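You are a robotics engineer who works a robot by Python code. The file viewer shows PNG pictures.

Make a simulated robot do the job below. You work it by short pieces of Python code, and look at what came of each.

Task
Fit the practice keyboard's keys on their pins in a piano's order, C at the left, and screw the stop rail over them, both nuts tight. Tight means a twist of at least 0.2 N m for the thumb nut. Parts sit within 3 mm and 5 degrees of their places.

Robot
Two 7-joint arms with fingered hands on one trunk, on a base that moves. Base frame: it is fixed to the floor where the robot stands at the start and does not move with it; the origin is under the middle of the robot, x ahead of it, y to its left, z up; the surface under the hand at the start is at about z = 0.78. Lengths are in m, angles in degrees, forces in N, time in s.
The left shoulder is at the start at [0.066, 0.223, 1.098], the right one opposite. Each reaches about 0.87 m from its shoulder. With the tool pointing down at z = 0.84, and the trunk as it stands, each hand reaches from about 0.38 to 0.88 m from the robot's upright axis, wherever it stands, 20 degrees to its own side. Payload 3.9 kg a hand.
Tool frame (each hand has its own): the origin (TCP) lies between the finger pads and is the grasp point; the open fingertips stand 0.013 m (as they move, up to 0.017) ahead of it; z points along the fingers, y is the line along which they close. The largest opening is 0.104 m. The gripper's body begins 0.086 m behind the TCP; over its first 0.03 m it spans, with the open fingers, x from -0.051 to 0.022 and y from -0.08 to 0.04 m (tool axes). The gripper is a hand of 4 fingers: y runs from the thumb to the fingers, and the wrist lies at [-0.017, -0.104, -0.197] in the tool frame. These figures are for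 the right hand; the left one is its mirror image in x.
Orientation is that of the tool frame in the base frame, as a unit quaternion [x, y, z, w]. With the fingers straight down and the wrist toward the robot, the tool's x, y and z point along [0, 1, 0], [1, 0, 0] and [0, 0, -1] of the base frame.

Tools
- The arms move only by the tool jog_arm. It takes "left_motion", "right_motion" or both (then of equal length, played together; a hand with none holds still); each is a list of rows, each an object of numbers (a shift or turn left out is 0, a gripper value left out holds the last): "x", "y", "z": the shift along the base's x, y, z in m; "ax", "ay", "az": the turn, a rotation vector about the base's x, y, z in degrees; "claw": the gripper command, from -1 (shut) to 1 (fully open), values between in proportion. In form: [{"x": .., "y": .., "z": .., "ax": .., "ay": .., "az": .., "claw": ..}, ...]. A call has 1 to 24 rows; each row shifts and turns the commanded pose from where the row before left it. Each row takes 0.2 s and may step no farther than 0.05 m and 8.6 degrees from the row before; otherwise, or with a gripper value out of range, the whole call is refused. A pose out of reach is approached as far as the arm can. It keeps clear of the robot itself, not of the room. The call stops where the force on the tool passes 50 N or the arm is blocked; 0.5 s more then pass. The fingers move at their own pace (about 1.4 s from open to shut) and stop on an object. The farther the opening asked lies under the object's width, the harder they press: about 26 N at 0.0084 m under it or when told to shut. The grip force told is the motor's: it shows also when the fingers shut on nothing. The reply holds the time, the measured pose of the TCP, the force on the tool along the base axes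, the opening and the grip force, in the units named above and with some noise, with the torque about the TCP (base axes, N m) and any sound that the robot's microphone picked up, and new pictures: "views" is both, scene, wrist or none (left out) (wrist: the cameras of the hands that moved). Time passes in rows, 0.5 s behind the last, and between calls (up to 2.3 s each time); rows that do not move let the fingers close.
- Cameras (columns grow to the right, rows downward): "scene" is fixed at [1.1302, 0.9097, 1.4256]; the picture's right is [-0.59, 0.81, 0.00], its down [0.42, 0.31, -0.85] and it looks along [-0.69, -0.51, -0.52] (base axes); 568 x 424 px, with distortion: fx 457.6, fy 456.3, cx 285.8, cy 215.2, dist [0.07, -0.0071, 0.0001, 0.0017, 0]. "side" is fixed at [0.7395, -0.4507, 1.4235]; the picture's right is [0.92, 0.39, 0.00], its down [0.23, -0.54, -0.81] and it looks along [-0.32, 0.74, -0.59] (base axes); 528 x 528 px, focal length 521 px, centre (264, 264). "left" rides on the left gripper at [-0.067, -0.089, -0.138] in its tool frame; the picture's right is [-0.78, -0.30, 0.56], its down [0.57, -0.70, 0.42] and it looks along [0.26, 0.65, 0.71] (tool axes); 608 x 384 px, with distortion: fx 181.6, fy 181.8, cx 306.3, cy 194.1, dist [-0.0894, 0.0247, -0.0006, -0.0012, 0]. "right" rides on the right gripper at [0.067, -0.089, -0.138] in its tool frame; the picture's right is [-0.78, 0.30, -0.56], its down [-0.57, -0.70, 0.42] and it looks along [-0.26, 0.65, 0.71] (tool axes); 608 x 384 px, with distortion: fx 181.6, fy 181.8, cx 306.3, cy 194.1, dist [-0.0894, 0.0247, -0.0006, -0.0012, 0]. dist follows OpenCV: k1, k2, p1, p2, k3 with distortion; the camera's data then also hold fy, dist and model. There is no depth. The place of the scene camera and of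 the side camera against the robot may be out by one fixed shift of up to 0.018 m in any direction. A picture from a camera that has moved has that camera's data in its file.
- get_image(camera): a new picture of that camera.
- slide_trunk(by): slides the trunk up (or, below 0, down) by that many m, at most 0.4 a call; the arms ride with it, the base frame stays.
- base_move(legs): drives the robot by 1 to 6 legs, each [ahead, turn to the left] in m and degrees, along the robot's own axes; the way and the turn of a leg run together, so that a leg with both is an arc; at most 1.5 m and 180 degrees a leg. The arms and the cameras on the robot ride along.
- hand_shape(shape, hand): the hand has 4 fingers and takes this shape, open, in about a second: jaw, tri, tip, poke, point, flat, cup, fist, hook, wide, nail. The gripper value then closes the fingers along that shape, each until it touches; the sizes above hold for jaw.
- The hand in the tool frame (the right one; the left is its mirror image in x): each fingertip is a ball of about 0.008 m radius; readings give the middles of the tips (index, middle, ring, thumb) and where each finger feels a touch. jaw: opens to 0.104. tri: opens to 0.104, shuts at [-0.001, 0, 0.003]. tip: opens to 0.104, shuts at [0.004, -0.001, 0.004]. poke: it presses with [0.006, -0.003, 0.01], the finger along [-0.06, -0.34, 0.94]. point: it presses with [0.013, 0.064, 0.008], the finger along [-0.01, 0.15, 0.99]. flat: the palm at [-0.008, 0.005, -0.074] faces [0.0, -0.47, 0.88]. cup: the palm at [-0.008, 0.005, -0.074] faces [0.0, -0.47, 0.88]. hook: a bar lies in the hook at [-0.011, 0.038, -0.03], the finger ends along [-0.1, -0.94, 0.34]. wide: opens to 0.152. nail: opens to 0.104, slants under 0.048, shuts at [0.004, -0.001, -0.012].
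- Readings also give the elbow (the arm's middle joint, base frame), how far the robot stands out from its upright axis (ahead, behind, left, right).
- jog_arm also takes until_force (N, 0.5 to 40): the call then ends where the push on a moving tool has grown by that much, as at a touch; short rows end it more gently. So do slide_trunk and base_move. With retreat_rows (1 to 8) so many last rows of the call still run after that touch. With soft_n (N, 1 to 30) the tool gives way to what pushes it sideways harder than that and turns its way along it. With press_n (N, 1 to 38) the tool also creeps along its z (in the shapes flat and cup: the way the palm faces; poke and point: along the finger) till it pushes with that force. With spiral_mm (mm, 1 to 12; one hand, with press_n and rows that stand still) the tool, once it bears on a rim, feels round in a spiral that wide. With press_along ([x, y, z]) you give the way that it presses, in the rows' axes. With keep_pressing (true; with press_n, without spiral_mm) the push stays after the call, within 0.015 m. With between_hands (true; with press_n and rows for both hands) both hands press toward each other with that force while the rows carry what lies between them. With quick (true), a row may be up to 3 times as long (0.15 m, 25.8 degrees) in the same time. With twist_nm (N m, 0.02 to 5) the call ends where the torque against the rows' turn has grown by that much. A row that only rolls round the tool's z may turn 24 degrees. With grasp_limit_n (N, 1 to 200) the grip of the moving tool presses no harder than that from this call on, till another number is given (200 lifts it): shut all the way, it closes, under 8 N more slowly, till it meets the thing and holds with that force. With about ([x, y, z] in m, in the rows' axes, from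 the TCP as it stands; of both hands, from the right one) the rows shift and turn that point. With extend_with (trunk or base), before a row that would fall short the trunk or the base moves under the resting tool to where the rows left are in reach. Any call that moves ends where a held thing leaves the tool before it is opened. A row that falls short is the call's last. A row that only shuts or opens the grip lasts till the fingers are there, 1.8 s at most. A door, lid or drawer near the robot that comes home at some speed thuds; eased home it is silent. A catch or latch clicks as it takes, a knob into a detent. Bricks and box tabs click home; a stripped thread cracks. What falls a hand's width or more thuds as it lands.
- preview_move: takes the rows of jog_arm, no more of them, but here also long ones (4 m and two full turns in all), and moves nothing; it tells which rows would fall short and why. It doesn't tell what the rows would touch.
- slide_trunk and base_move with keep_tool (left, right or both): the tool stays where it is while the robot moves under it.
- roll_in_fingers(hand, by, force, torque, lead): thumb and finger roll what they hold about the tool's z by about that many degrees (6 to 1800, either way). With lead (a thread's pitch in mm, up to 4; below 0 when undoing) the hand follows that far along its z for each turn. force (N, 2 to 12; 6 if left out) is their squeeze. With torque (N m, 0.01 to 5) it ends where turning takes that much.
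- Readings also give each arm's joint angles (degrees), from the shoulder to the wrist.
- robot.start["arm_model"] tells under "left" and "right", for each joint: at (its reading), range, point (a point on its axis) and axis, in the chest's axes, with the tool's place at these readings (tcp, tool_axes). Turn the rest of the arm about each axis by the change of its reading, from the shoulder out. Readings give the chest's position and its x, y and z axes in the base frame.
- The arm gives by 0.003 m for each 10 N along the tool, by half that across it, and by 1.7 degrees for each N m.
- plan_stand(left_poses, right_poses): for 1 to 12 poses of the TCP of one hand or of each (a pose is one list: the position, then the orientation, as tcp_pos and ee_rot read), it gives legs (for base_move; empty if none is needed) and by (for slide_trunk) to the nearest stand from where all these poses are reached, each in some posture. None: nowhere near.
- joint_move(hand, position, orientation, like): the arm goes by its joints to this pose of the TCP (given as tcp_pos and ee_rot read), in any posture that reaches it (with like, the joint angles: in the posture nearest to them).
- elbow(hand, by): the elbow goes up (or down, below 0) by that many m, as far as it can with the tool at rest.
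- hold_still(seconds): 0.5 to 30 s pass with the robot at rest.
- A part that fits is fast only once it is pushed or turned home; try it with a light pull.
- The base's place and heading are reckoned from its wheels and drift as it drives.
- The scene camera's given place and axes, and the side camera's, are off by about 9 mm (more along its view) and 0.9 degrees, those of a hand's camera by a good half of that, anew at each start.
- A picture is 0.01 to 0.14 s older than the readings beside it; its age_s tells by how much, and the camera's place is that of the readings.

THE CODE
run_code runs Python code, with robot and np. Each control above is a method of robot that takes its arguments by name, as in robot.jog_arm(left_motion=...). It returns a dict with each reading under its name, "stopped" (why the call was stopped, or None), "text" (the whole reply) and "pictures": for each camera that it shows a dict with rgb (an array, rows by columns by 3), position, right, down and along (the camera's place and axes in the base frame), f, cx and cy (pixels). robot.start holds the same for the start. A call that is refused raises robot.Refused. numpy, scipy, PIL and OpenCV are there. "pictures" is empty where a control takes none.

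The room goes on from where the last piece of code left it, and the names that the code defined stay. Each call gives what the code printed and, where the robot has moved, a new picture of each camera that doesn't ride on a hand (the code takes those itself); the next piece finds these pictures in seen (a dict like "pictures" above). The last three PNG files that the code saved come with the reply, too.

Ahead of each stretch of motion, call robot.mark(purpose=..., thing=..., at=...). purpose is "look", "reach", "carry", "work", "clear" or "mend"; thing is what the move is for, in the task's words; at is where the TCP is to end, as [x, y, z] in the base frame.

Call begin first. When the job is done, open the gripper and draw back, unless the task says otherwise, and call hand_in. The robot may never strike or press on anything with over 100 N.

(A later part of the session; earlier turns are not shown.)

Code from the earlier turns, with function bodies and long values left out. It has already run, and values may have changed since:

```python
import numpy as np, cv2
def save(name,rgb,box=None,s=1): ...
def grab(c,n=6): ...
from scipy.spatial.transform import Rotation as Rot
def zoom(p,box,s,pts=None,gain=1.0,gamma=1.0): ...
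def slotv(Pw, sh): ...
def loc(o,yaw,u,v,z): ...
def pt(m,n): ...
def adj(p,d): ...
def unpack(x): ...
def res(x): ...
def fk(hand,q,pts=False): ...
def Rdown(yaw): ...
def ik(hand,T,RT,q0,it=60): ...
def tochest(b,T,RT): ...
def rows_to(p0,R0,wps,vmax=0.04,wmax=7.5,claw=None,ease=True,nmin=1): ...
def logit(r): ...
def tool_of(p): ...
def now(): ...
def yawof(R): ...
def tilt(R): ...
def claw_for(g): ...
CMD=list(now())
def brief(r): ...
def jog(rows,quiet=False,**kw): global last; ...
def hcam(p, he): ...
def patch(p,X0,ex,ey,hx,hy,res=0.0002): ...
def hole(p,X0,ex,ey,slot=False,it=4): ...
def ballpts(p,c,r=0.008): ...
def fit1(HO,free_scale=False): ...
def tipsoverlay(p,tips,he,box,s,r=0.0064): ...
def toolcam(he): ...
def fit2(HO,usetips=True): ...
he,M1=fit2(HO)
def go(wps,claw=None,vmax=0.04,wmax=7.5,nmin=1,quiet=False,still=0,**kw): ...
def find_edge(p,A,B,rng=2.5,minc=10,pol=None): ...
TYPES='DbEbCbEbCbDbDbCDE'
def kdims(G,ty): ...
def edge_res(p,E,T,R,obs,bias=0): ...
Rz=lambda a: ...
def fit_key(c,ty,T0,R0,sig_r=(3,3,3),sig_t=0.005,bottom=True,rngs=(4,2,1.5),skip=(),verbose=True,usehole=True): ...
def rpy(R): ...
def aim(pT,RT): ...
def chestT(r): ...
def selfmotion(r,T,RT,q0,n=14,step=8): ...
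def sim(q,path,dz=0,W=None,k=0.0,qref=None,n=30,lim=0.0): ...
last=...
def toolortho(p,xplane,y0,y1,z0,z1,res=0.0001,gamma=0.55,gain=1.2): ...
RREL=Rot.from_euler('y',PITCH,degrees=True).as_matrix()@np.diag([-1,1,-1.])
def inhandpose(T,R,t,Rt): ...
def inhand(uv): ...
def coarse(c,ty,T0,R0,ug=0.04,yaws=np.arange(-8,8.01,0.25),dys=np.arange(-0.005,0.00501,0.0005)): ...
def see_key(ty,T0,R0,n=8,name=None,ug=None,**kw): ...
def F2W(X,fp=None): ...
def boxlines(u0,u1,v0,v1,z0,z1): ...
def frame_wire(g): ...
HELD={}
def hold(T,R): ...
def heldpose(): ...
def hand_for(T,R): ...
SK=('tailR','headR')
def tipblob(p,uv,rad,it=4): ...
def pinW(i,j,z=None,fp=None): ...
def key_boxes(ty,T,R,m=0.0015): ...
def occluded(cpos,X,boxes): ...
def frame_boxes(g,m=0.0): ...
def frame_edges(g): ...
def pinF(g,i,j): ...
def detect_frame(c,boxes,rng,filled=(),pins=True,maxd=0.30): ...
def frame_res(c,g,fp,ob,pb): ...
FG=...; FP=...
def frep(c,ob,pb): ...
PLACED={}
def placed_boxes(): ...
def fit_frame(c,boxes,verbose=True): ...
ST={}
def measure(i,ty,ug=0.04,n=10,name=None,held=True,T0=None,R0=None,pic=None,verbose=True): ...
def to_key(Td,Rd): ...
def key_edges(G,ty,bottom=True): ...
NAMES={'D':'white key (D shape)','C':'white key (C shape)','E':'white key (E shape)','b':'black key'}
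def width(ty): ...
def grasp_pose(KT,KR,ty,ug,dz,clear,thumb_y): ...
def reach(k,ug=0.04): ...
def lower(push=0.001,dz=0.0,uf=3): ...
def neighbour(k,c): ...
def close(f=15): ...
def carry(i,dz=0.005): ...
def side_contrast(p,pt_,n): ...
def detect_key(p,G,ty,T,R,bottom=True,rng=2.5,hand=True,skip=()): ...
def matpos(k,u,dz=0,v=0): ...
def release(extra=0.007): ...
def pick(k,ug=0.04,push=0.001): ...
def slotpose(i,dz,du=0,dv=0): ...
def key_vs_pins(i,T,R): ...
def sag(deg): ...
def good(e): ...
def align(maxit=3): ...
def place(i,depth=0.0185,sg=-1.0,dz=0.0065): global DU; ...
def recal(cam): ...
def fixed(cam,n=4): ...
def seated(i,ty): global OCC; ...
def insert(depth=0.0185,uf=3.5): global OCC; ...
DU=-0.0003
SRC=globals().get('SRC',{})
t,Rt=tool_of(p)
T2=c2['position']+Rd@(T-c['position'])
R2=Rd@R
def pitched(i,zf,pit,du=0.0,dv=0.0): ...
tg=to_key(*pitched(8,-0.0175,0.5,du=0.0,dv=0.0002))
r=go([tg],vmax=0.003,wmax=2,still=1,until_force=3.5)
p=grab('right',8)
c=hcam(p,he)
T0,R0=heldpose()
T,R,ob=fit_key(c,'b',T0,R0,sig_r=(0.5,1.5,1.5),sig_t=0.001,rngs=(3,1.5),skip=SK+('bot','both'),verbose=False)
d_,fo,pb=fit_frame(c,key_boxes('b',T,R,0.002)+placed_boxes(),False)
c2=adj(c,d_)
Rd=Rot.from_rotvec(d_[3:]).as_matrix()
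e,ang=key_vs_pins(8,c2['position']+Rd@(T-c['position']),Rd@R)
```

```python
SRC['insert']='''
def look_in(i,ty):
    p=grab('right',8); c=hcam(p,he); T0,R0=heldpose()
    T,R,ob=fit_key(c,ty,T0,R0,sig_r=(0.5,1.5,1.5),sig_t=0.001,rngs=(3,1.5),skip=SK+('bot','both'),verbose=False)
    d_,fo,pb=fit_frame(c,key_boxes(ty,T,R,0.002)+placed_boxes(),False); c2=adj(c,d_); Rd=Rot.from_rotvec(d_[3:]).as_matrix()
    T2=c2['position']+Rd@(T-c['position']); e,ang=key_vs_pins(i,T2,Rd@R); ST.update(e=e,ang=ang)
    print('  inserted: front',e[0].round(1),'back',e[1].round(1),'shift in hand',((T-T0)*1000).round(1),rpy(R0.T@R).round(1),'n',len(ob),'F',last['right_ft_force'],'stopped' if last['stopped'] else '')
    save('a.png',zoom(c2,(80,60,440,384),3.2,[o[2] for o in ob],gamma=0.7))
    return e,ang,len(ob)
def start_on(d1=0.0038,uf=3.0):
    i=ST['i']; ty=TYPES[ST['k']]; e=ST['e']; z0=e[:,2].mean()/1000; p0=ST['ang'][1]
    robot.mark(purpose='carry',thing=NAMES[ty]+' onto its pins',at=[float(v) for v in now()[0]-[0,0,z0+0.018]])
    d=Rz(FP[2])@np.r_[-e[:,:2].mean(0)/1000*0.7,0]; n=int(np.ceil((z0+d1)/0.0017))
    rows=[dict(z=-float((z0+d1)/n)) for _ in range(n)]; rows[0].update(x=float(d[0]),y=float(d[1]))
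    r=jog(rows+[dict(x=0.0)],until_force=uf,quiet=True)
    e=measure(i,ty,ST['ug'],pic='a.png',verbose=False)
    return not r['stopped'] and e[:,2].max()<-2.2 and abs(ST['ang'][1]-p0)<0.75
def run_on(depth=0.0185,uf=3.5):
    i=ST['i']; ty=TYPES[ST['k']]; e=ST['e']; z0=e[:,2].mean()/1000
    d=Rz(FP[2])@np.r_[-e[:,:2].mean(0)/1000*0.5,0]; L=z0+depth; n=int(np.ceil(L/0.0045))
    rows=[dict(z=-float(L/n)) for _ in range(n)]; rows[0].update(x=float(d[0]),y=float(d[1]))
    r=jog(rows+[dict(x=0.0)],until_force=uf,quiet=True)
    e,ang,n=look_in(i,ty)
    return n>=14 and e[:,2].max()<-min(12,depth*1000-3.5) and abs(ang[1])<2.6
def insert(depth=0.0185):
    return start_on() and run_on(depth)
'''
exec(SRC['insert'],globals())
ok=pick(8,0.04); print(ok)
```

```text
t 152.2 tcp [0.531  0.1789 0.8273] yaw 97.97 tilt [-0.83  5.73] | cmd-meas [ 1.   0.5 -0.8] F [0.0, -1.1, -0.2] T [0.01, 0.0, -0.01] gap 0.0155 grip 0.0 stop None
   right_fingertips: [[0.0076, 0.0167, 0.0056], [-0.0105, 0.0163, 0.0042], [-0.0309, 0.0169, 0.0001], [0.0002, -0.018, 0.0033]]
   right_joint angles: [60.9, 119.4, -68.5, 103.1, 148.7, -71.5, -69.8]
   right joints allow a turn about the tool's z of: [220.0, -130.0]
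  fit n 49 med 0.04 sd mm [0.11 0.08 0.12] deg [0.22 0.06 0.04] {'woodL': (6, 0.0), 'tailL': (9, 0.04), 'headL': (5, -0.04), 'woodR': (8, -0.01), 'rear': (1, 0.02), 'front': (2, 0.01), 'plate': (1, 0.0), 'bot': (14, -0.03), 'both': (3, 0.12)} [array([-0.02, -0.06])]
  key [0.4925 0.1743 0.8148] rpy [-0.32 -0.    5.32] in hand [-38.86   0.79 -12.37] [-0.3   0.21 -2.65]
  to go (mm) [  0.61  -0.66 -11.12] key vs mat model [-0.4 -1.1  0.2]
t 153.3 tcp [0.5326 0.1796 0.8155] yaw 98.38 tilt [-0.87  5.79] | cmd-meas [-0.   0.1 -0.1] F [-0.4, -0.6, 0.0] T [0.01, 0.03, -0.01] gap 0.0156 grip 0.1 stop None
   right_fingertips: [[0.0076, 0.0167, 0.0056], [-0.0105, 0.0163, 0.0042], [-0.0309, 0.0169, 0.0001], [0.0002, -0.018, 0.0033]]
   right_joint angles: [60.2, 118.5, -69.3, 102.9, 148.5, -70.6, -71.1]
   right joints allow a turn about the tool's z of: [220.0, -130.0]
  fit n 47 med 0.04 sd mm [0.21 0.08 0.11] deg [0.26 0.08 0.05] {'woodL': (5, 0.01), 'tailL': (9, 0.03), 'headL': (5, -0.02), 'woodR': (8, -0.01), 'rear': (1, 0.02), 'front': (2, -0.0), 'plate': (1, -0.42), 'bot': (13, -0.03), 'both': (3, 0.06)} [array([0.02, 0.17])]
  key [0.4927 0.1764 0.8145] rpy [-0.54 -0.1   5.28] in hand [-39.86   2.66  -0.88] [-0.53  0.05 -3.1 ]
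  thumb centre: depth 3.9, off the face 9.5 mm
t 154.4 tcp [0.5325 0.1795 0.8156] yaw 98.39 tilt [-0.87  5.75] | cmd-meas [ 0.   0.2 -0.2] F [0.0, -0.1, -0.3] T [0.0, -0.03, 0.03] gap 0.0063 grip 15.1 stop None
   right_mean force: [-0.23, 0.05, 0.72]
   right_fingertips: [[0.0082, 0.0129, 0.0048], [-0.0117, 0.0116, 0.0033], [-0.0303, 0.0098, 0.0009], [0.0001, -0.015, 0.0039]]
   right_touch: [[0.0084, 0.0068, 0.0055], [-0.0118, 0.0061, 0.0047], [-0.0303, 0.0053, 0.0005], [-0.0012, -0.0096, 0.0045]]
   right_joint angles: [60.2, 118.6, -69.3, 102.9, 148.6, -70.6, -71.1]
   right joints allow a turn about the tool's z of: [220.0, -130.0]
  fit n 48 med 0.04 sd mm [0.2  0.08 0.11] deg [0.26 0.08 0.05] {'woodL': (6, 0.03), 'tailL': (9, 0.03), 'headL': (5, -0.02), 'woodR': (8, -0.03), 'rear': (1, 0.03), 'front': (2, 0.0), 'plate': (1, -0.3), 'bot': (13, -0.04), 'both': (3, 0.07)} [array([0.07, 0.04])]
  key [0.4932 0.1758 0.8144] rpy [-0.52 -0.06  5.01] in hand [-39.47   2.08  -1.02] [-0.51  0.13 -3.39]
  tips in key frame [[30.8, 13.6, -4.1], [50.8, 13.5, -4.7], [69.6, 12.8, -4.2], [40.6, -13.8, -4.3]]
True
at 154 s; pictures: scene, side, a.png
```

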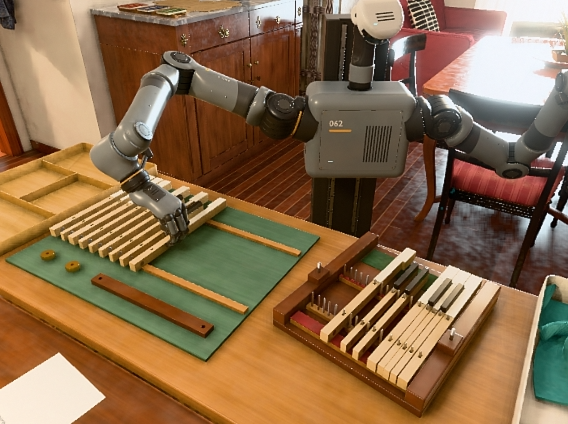

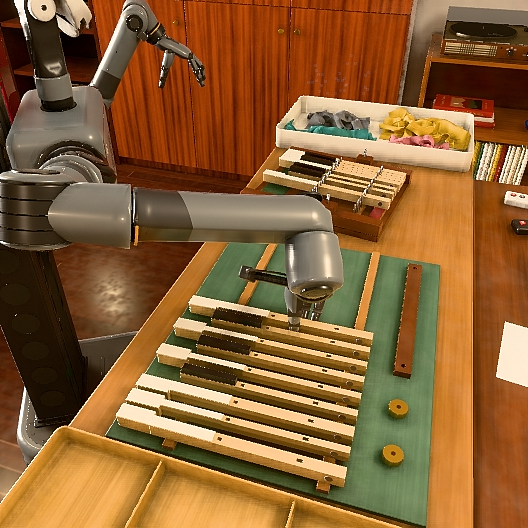

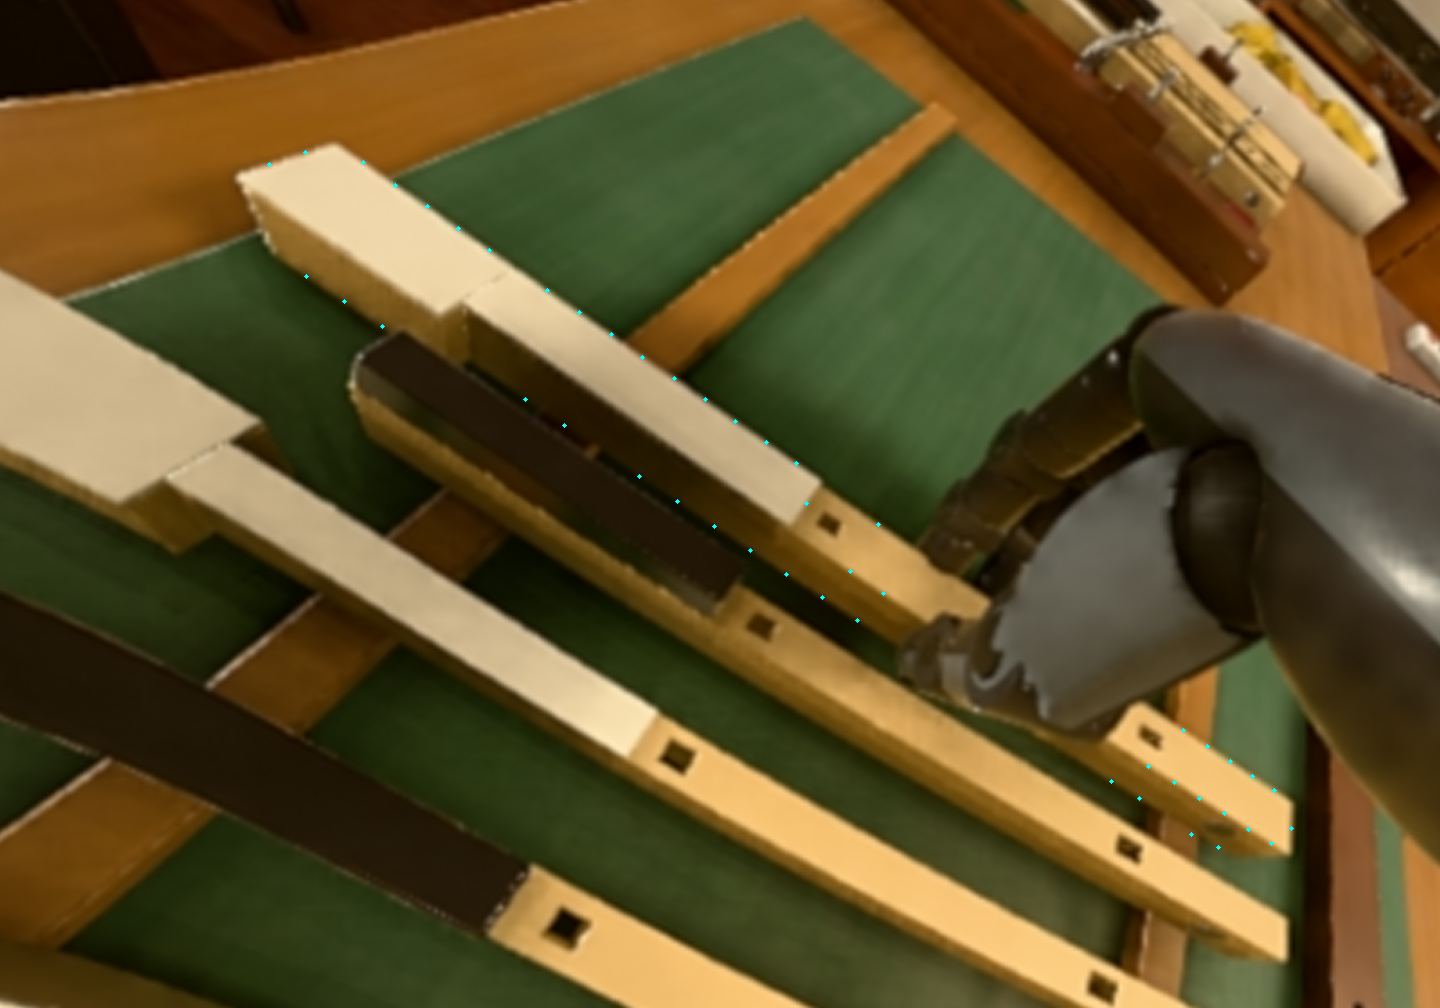

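```python
def begin_place(i,sg=-1.0,dz=0.0065):
    global DU
    ty=TYPES[ST['k']]; nb=[PLACED[j][0] for j in (i-1,i+1) if j in PLACED]
    DU=(0.0004 if nb else 0.0) if ty=='b' else (-0.0005 if 'b' in nb else 0.0)
    sag(sg); carry(i,dz)
    if abs(ST['ang'][0])>3 or abs(ST['ang'][1])>3: print('  odd fit'); return False
    if not align(): print('  not lined up'); return False
    return start_on()
ok=begin_place(5,sg=-1.0,dz=0.007); print(ok)
```

```text
t 159.0 tcp [0.4734 0.7154 0.8644] yaw 88.91 tilt [0.85 6.83] | cmd-meas [2.8 0.1 1.8] F [-0.3, 0.5, -0.3] T [0.02, -0.03, 0.0] gap 0.0068 grip 15.4 stop None
   right_fingertips: [[0.0076, 0.013, 0.0045], [-0.0114, 0.0117, 0.0037], [-0.0303, 0.0098, 0.0009], [0.0001, -0.0148, 0.0028]]
   right_touch: [[0.0082, 0.008, 0.0053], [-0.0112, 0.0058, 0.0042], [-0.0301, 0.0053, 0.001], [0.0, -0.0096, 0.0036]]
   right_joint angles: [88.1, 42.0, -68.2, 74.6, 101.9, -59.1, -1.8]
   right joints allow a turn about the tool's z of: [120.0, -40.0]
  fit n 50 med 0.04 sd mm [0.16 0.09 0.11] deg [0.25 0.06 0.04] {'woodL': (6, -0.01), 'tailL': (9, 0.02), 'headL': (4, -0.06), 'woodR': (8, 0.01), 'rear': (1, 0.01), 'front': (2, 0.01), 'plate': (1, -0.07), 'bot': (15, -0.0), 'both': (4, 0.02)} [array([ 0.32, -0.02])]
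  frame: edges 21 pins 10 cam corr [ 1.31 -0.24 -0.64] [ 0.1  -0.01  0.02] sd [0.27 0.27 0.25] med px 0.07
  in hand [-39.27   3.65  -1.74] [-1.4  -1.06 -4.8 ] | holes-pins (u,v,z): front [-0.62  0.42  5.18] back [-0.67 -2.78  5.48] rpy [-0.65 -0.15 -1.67]
  in hand [-39.31   3.66  -1.74] [-1.79 -1.08 -4.81] | holes-pins (u,v,z): front [ 0.23 -0.12  1.73] back [ 0.23 -0.46  2.09] rpy [-0.32 -0.19 -0.18]
  in hand [-39.3    3.79  -1.76] [-1.48 -0.84 -4.66] | holes-pins (u,v,z): front [ 0.66  1.04 -2.74] back [ 0.66  0.93 -2.8 ] rpy [-0.15  0.03 -0.05]
True
at 161 s; pictures: scene, side, a.png
```

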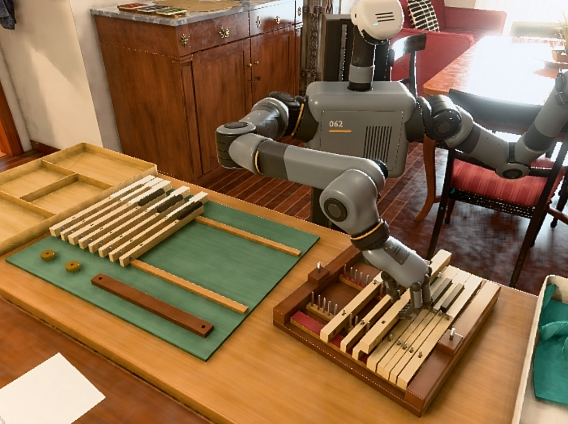

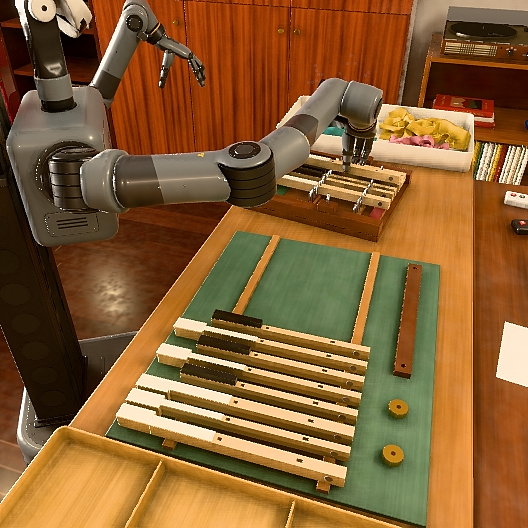

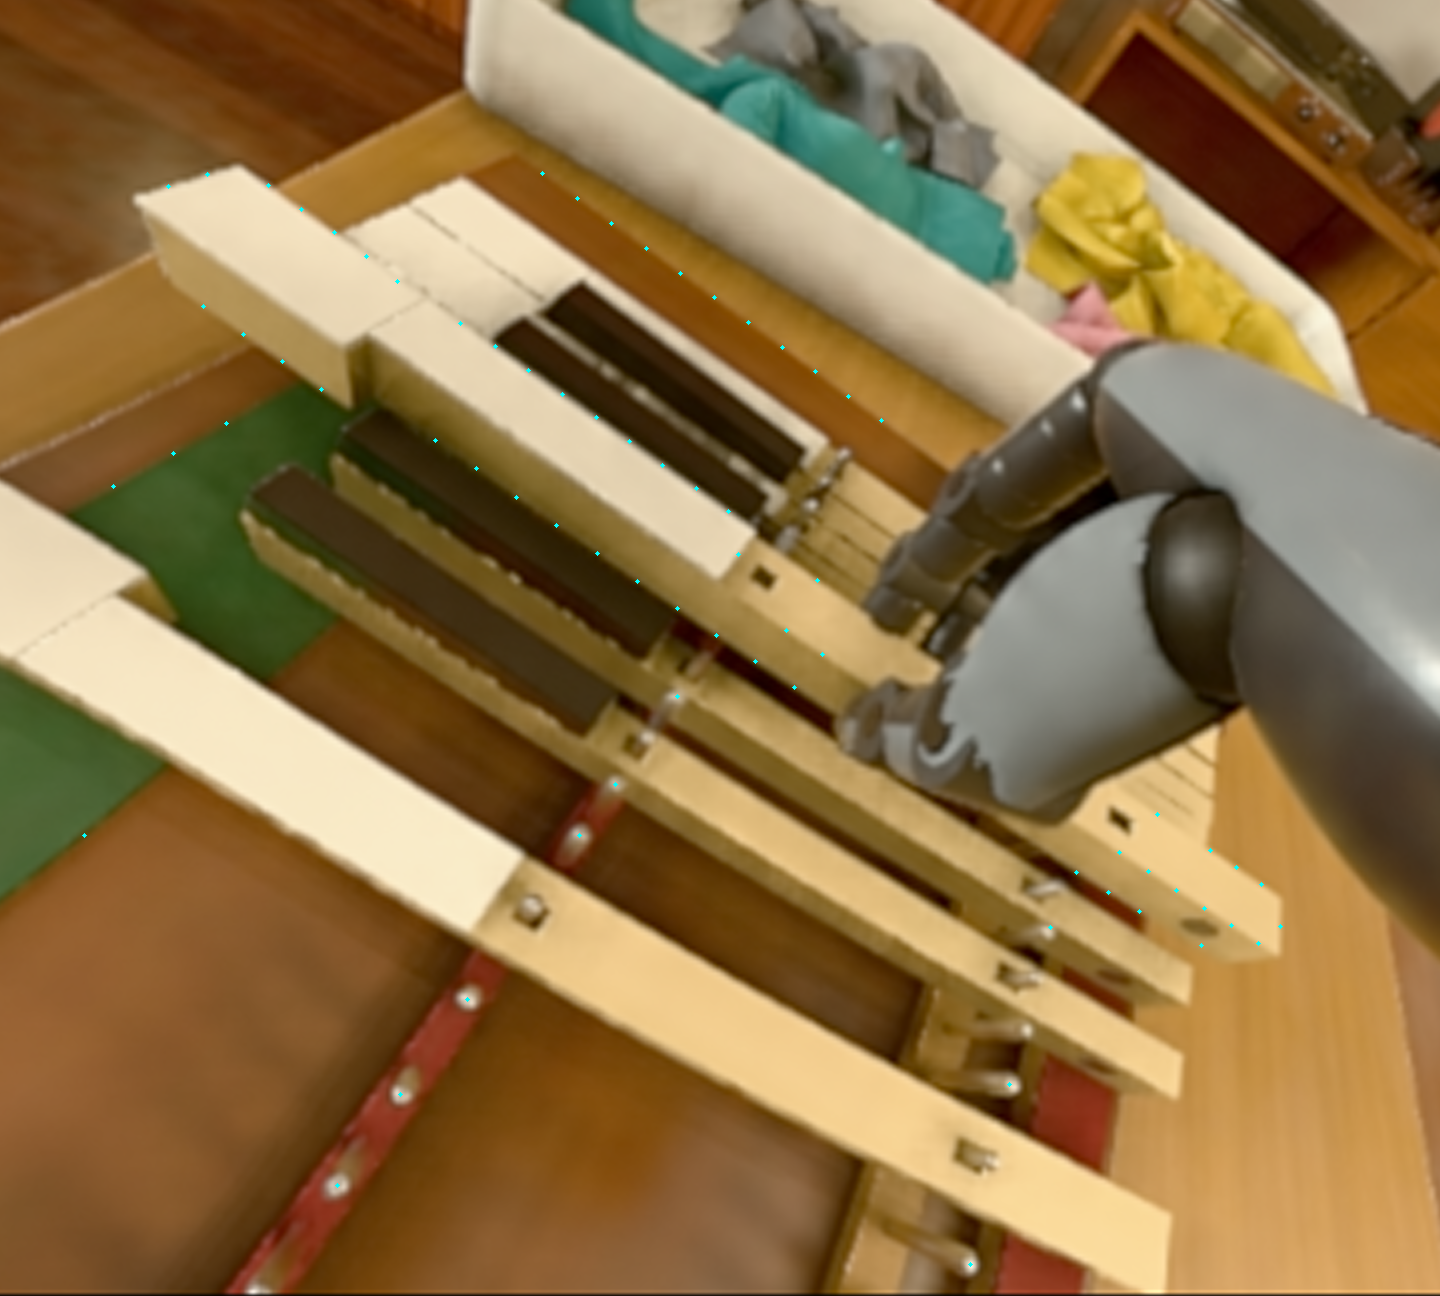

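```python
SRC['insert']=SRC['insert'].replace("/1000*0.5,0]; L=z0+depth","/1000*0.75,0]; L=z0+depth"); exec(SRC['insert'],globals())
ok=run_on(0.0172); print(ok)
if ok: print(release())
```

```text
inserted: front [  0.4   0.7 -18.1] back [  0.4  -0.1 -17.7] shift in hand [ 0.   0.2 -0.1] [ 0.  -0.3 -0.3] n 32 F [-0.2, -0.2, -0.5] 
True
  after release: front [  0.4  -0.9 -32.5] back [  0.4  -1.7 -32.5] [-5.4  0.  -0.4] n 35 SEATED
True
at 164 s; pictures: scene, side, a.png, b.png
```

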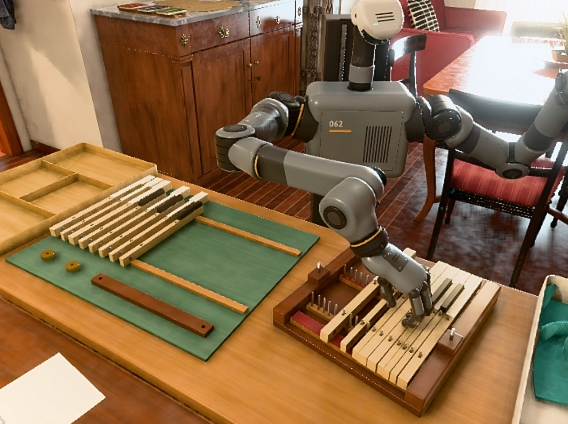

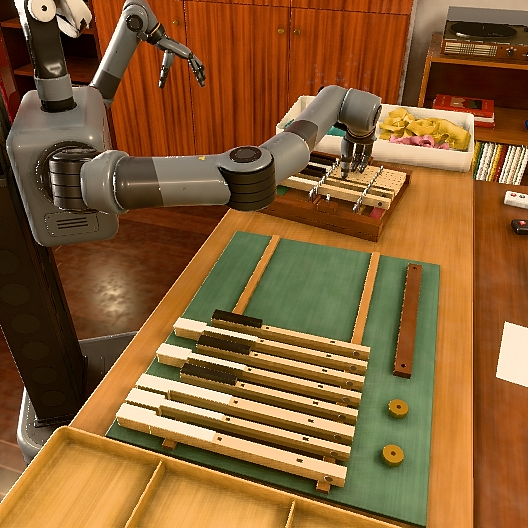

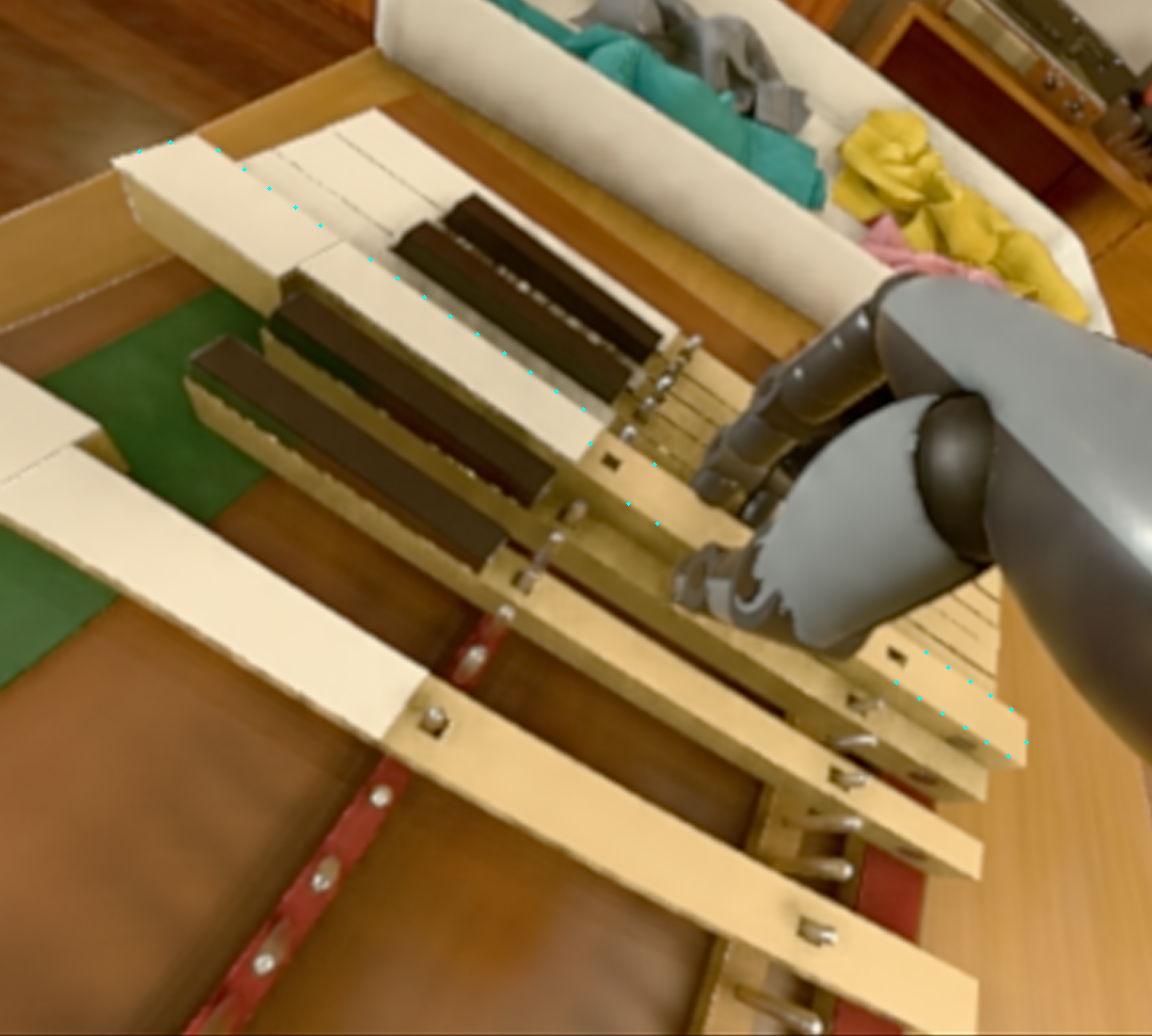

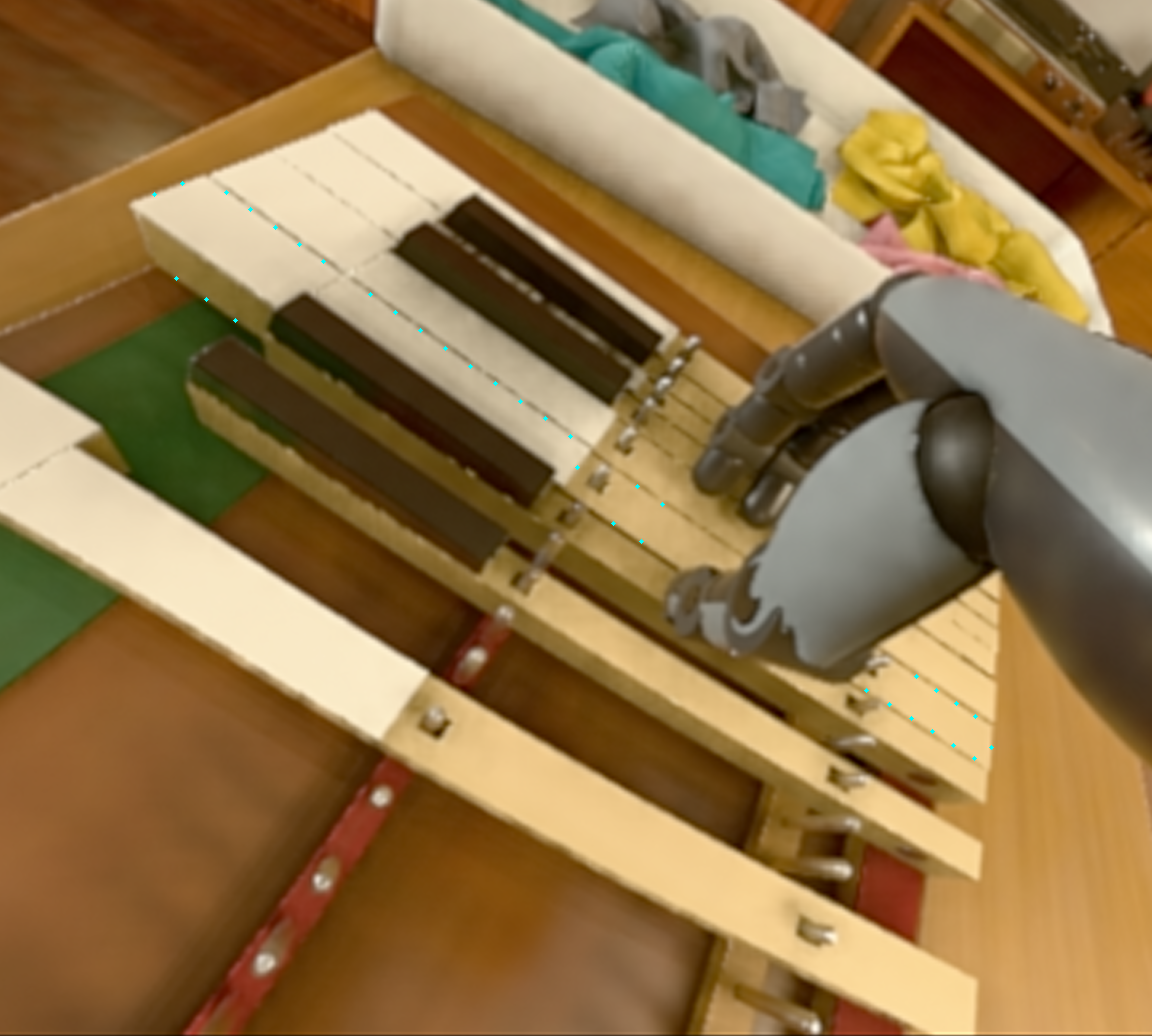

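```python
def tidy(i):
    ty,T,R=PLACED[i]
    if abs(rpy(Rz(FP[2]).T@R)[0])>1.5: PLACED[i]=(ty,)+tuple(slotpose(i,-0.0323,du=-DU))
tidy(5)
ok=pick(9,0.04); print(ok)
```

```text
t 167.6 tcp [0.5353 0.1478 0.8249] yaw 97.91 tilt [-0.42  5.81] | cmd-meas [-0.3 -0.2  1.6] F [-0.7, 0.2, 0.6] T [0.0, -0.01, 0.04] gap 0.0138 grip 0.1 stop None
   right_fingertips: [[0.0087, 0.0144, 0.0045], [-0.0116, 0.0144, 0.0031], [-0.0306, 0.0147, 0.0013], [0.0006, -0.0151, 0.0035]]
   right_joint angles: [55.1, 121.1, -66.2, 99.5, 151.9, -73.7, -75.6]
   right joints allow a turn about the tool's z of: [70.0, -70.0]
  fit n 37 med 0.06 sd mm [0.23 0.14 0.25] deg [0.22 0.13 0.08] {'woodL': (6, 0.05), 'woodR': (7, -0.05), 'rear': (1, 0.0), 'bside': (7, 0.06), 'bot': (15, -0.02), 'bfront': (1, 0.0)} [array([ 0.06, -0.28])]
  key [0.4964 0.1436 0.8147] rpy [-0.3  -0.15  5.2 ] in hand [-39.12   1.21 -10.06] [-0.69  0.02 -2.72]
  to go (mm) [ 0.29 -0.44 -8.78] key vs mat model [0.6 0.2 0.1]
t 168.7 tcp [0.5361 0.1487 0.8159] yaw 98.36 tilt [-1.25  5.87] | cmd-meas [-1.  -0.6  1.9] F [-0.1, 0.6, -0.6] T [0.01, -0.01, 0.0] gap 0.0138 grip 0.0 stop None
   right_fingertips: [[0.0087, 0.0144, 0.0045], [-0.0116, 0.0144, 0.0031], [-0.0306, 0.0147, 0.0013], [0.0006, -0.0151, 0.0035]]
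   right_joint angles: [54.6, 120.2, -66.4, 99.6, 150.9, -73.1, -75.8]
   right joints allow a turn about the tool's z of: [70.0, -120.0]
  fit n 37 med 0.07 sd mm [0.18 0.15 0.22] deg [0.25 0.11 0.08] {'woodL': (6, 0.1), 'woodR': (7, -0.07), 'rear': (1, 0.01), 'bside': (7, 0.04), 'bot': (15, -0.02), 'bfront': (1, 0.01)} [array([ 0.03, -0.04])]
  key [0.4966 0.1452 0.8146] rpy [-4.17 -0.08  5.18] in hand [-39.58   2.34  -1.22] [-3.79 -0.04 -3.18]
  thumb centre: depth 4.6, off the face 8.8 mm
t 169.8 tcp [0.5361 0.1487 0.8161] yaw 98.34 tilt [-1.25  5.89] | cmd-meas [-0.9 -0.6  1.7] F [-0.3, 0.4, 0.5] T [0.04, 0.04, 0.0] gap 0.0048 grip 14.9 stop None
   right_mean force: [0.09, 0.04, 0.04]
   right_fingertips: [[0.008, 0.0102, 0.0046], [-0.0109, 0.0092, 0.003], [-0.0295, 0.0075, -0.0002], [-0.0007, -0.0132, 0.0031]]
   right_touch: [[0.008, 0.005, 0.0047], [-0.0104, 0.0031, 0.0032], [-0.029, 0.0014, -0.0005], [-0.0005, -0.0074, 0.0028]]
   right_joint angles: [54.6, 120.2, -66.4, 99.5, 151.0, -73.1, -75.8]
   right joints allow a turn about the tool's z of: [70.0, -120.0]
  fit n 37 med 0.06 sd mm [0.19 0.15 0.22] deg [0.26 0.11 0.08] {'woodL': (6, 0.06), 'woodR': (8, -0.08), 'rear': (1, 0.0), 'bside': (7, 0.08), 'bot': (14, 0.0), 'bfront': (1, 0.02)} [array([0.03, 0.02])]
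  key [0.4964 0.147  0.8146] rpy [-4.32 -0.24  2.78] in hand [-39.44   4.11  -1.48] [-3.94 -0.21 -5.57]
  tips in key frame [[30.9, 10.2, -3.1], [49.9, 11.0, -3.5], [68.8, 11.1, -2.4], [42.0, -12.3, -4.1]]
True
at 170 s; pictures: scene, side, a.png
```

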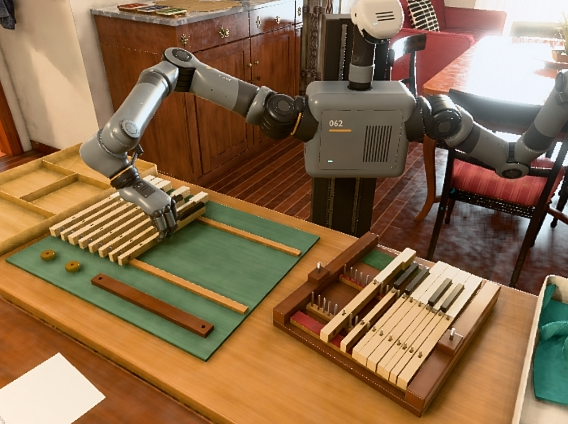

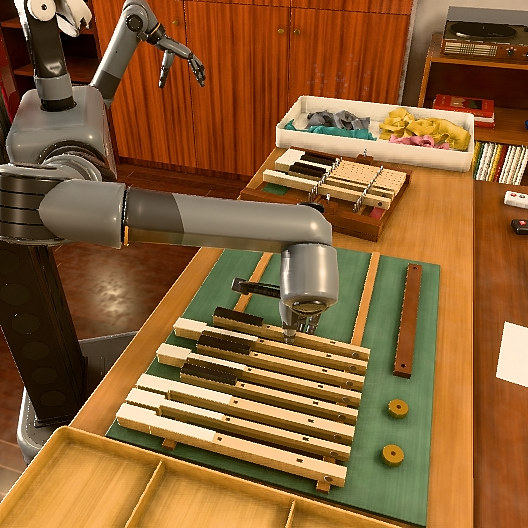

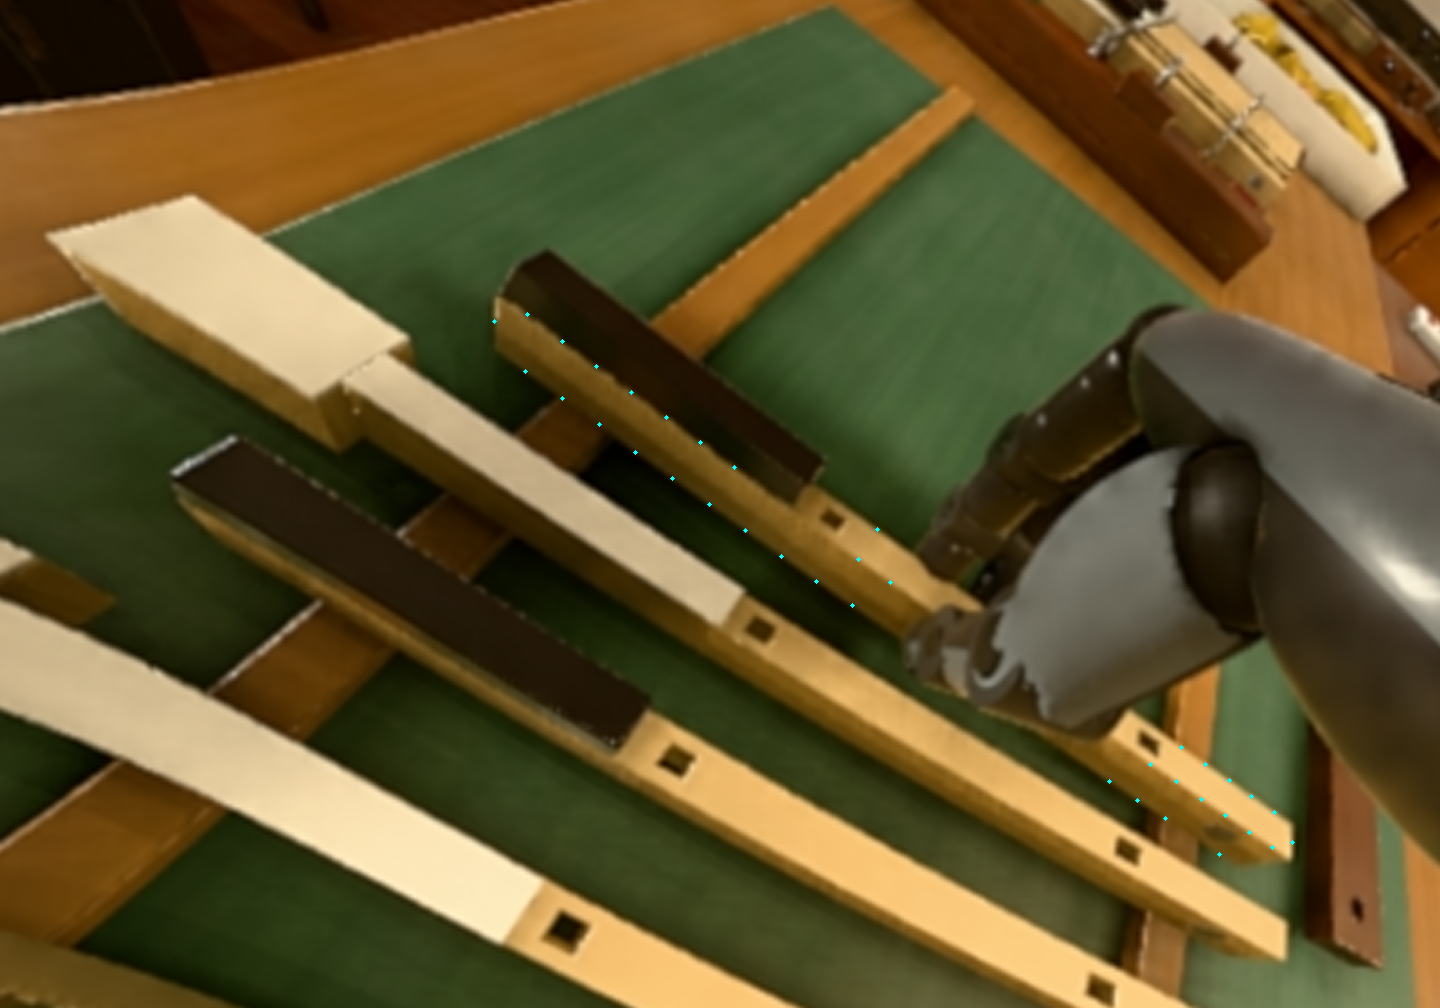

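```python
MV=globals().get('MV',{}); MV[9]=ST['c']
ok=begin_place(10,sg=-1.1,dz=0.007); print(ok)
if ok:
    ok=run_on(0.0170); print(ok)
    if ok: print(release()); tidy(10)
```

```text
t 174.2 tcp [0.4725 0.6528 0.8652] yaw 91.32 tilt [4.07 6.77] | cmd-meas [0.2 0.5 1.3] F [-0.1, -0.3, -0.8] T [-0.02, 0.02, -0.02] gap 0.0048 grip 15.6 stop None
   right_fingertips: [[0.0078, 0.0102, 0.0045], [-0.0109, 0.0092, 0.003], [-0.0295, 0.0075, -0.0002], [-0.0007, -0.0132, 0.0031]]
   right_touch: [[0.0082, 0.0045, 0.0038], [-0.0114, 0.0028, 0.0029], [-0.0281, 0.0008, 0.0004], [-0.0002, -0.0075, 0.0027]]
   right_joint angles: [82.2, 56.5, -65.2, 91.9, 103.8, -55.4, -2.8]
   right joints allow a turn about the tool's z of: [160.0, -70.0]
  fit n 38 med 0.03 sd mm [0.26 0.16 0.25] deg [0.24 0.14 0.09] {'woodL': (6, -0.01), 'woodR': (8, -0.03), 'rear': (1, -0.01), 'bside': (7, 0.07), 'bot': (15, 0.02), 'bfront': (1, 0.0)} [array([ 0.09, -0.13])]
  frame: edges 35 pins 9 cam corr [-0.22 -1.18 -1.48] [0.29 0.04 0.  ] sd [0.35 0.25 0.17] med px 0.15
  in hand [-39.18   3.68  -2.37] [-3.21 -0.88 -5.27] | holes-pins (u,v,z): front [ 0.49 -1.85  4.96] back [ 0.49 -1.34  4.5 ] rpy [1.23 0.24 0.27]
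  in hand [-39.11   3.63  -2.31] [-3.17 -0.83 -5.25] | holes-pins (u,v,z): front [-0.38  0.96  2.31] back [-0.38  0.6   2.19] rpy [ 0.06  0.06 -0.18]
  in hand [-39.22   3.68  -2.37] [-3.22 -0.89 -5.28] | holes-pins (u,v,z): front [-0.64  1.02  2.42] back [-0.64  0.65  2.38] rpy [ 0.04  0.02 -0.19]
  in hand [-39.2    3.66  -2.31] [-3.23 -0.86 -5.27] | holes-pins (u,v,z): front [ 0.75 -0.39  0.08] back [0.75 0.25 0.53] rpy [-0.35 -0.23  0.34]
  in hand [-39.04   3.52  -0.88] [-3.07  1.15 -5.15] | holes-pins (u,v,z): front [-0.19 -1.   -1.59] back [-0.25  0.03 -4.96] rpy [-0.18  1.75  0.54]
False
at 177 s; pictures: scene, side, a.png
```

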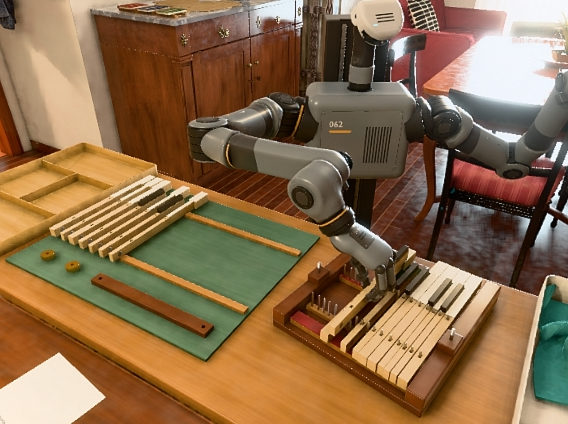

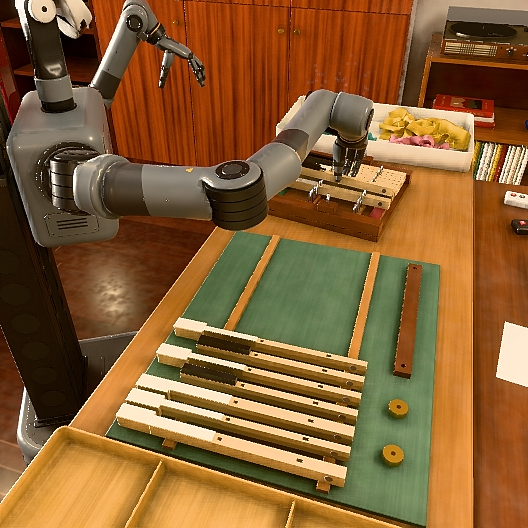

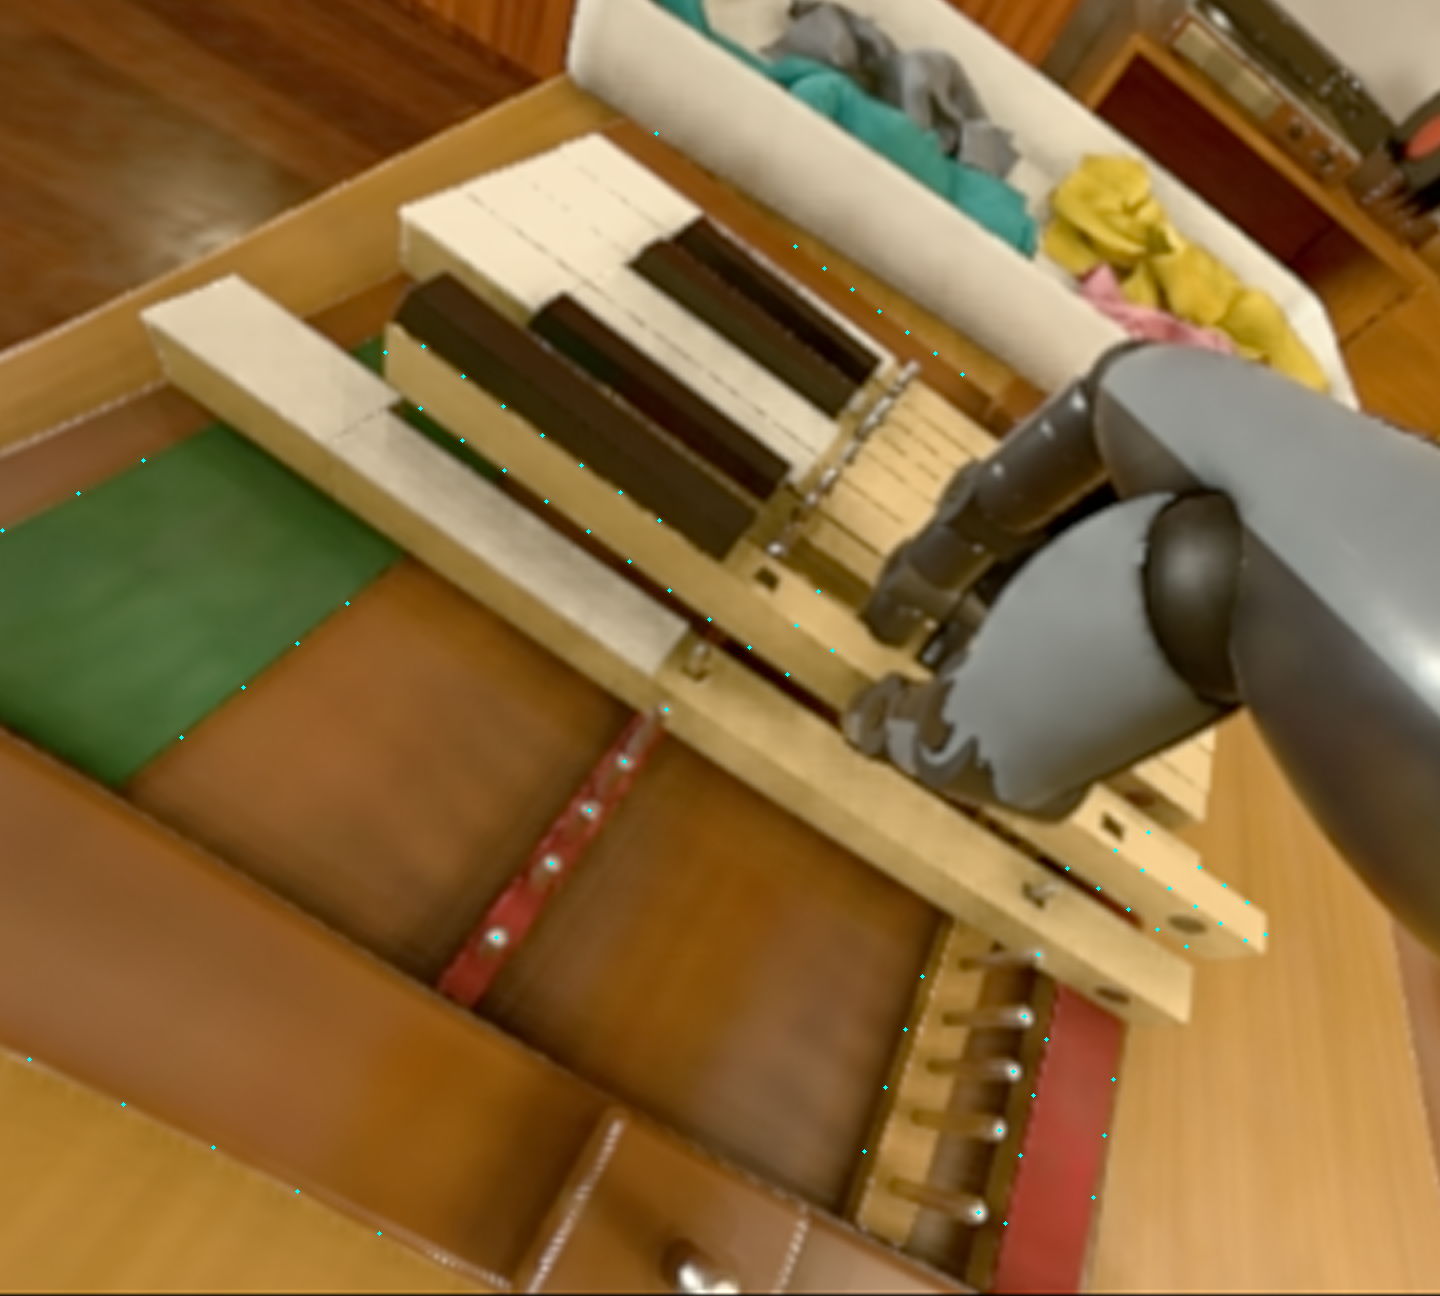

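```python
def nudge(zf=-0.003,dv=0.0002):
    i=ST['i']; ty=TYPES[ST['k']]; zb=ST['e'][1,2]/1000; p0=rpy(HELD['R'].T@RREL.T)
    pit=np.degrees(np.arctan2(zf-min(zb,zf),0.110)) if ST['ang'][1]>0 else -np.degrees(np.arctan2(zf-min(ST['e'][0,2]/1000,zf),0.110))
    if ST['ang'][1]<=0: zf=min(ST['e'][0,2]/1000,zf)
    tg=to_key(*pitched(i,zf,pit,dv=dv))
    print('  step',((tg[0]-CMD[0])*1000).round(2),np.degrees(Rot.from_matrix(tg[1]@CMD[1].T).as_rotvec()).round(2))
    p1=np.r_[tg[0][:2],CMD[0][2]]; R1=Rz(Rot.from_matrix(tg[1]@CMD[1].T).as_rotvec()[2])@CMD[1]
    rows=rows_to(CMD[0],CMD[1],[(p1,R1)])+rows_to(p1,R1,[tg],vmax=0.0012)+[dict(x=0.0)]
    r=jog(rows,until_force=3,quiet=True)
    e=measure(i,ty,ST['ug'],pic='a.png',verbose=False)
    return not r['stopped'] and e[:,2].max()<-2.6
print(nudge(-0.004))
```

```text
step [-0.21  0.78 -1.54] [ 0.09 -1.26 -0.54]
  in hand [-39.17   3.57  -1.89] [-3.01 -0.3  -5.23] | holes-pins (u,v,z): front [-0.4   0.08 -5.51] back [-0.41 -0.01 -4.16] rpy [ 0.15 -0.7  -0.05]
True
at 178 s; pictures: scene, side, a.png
```

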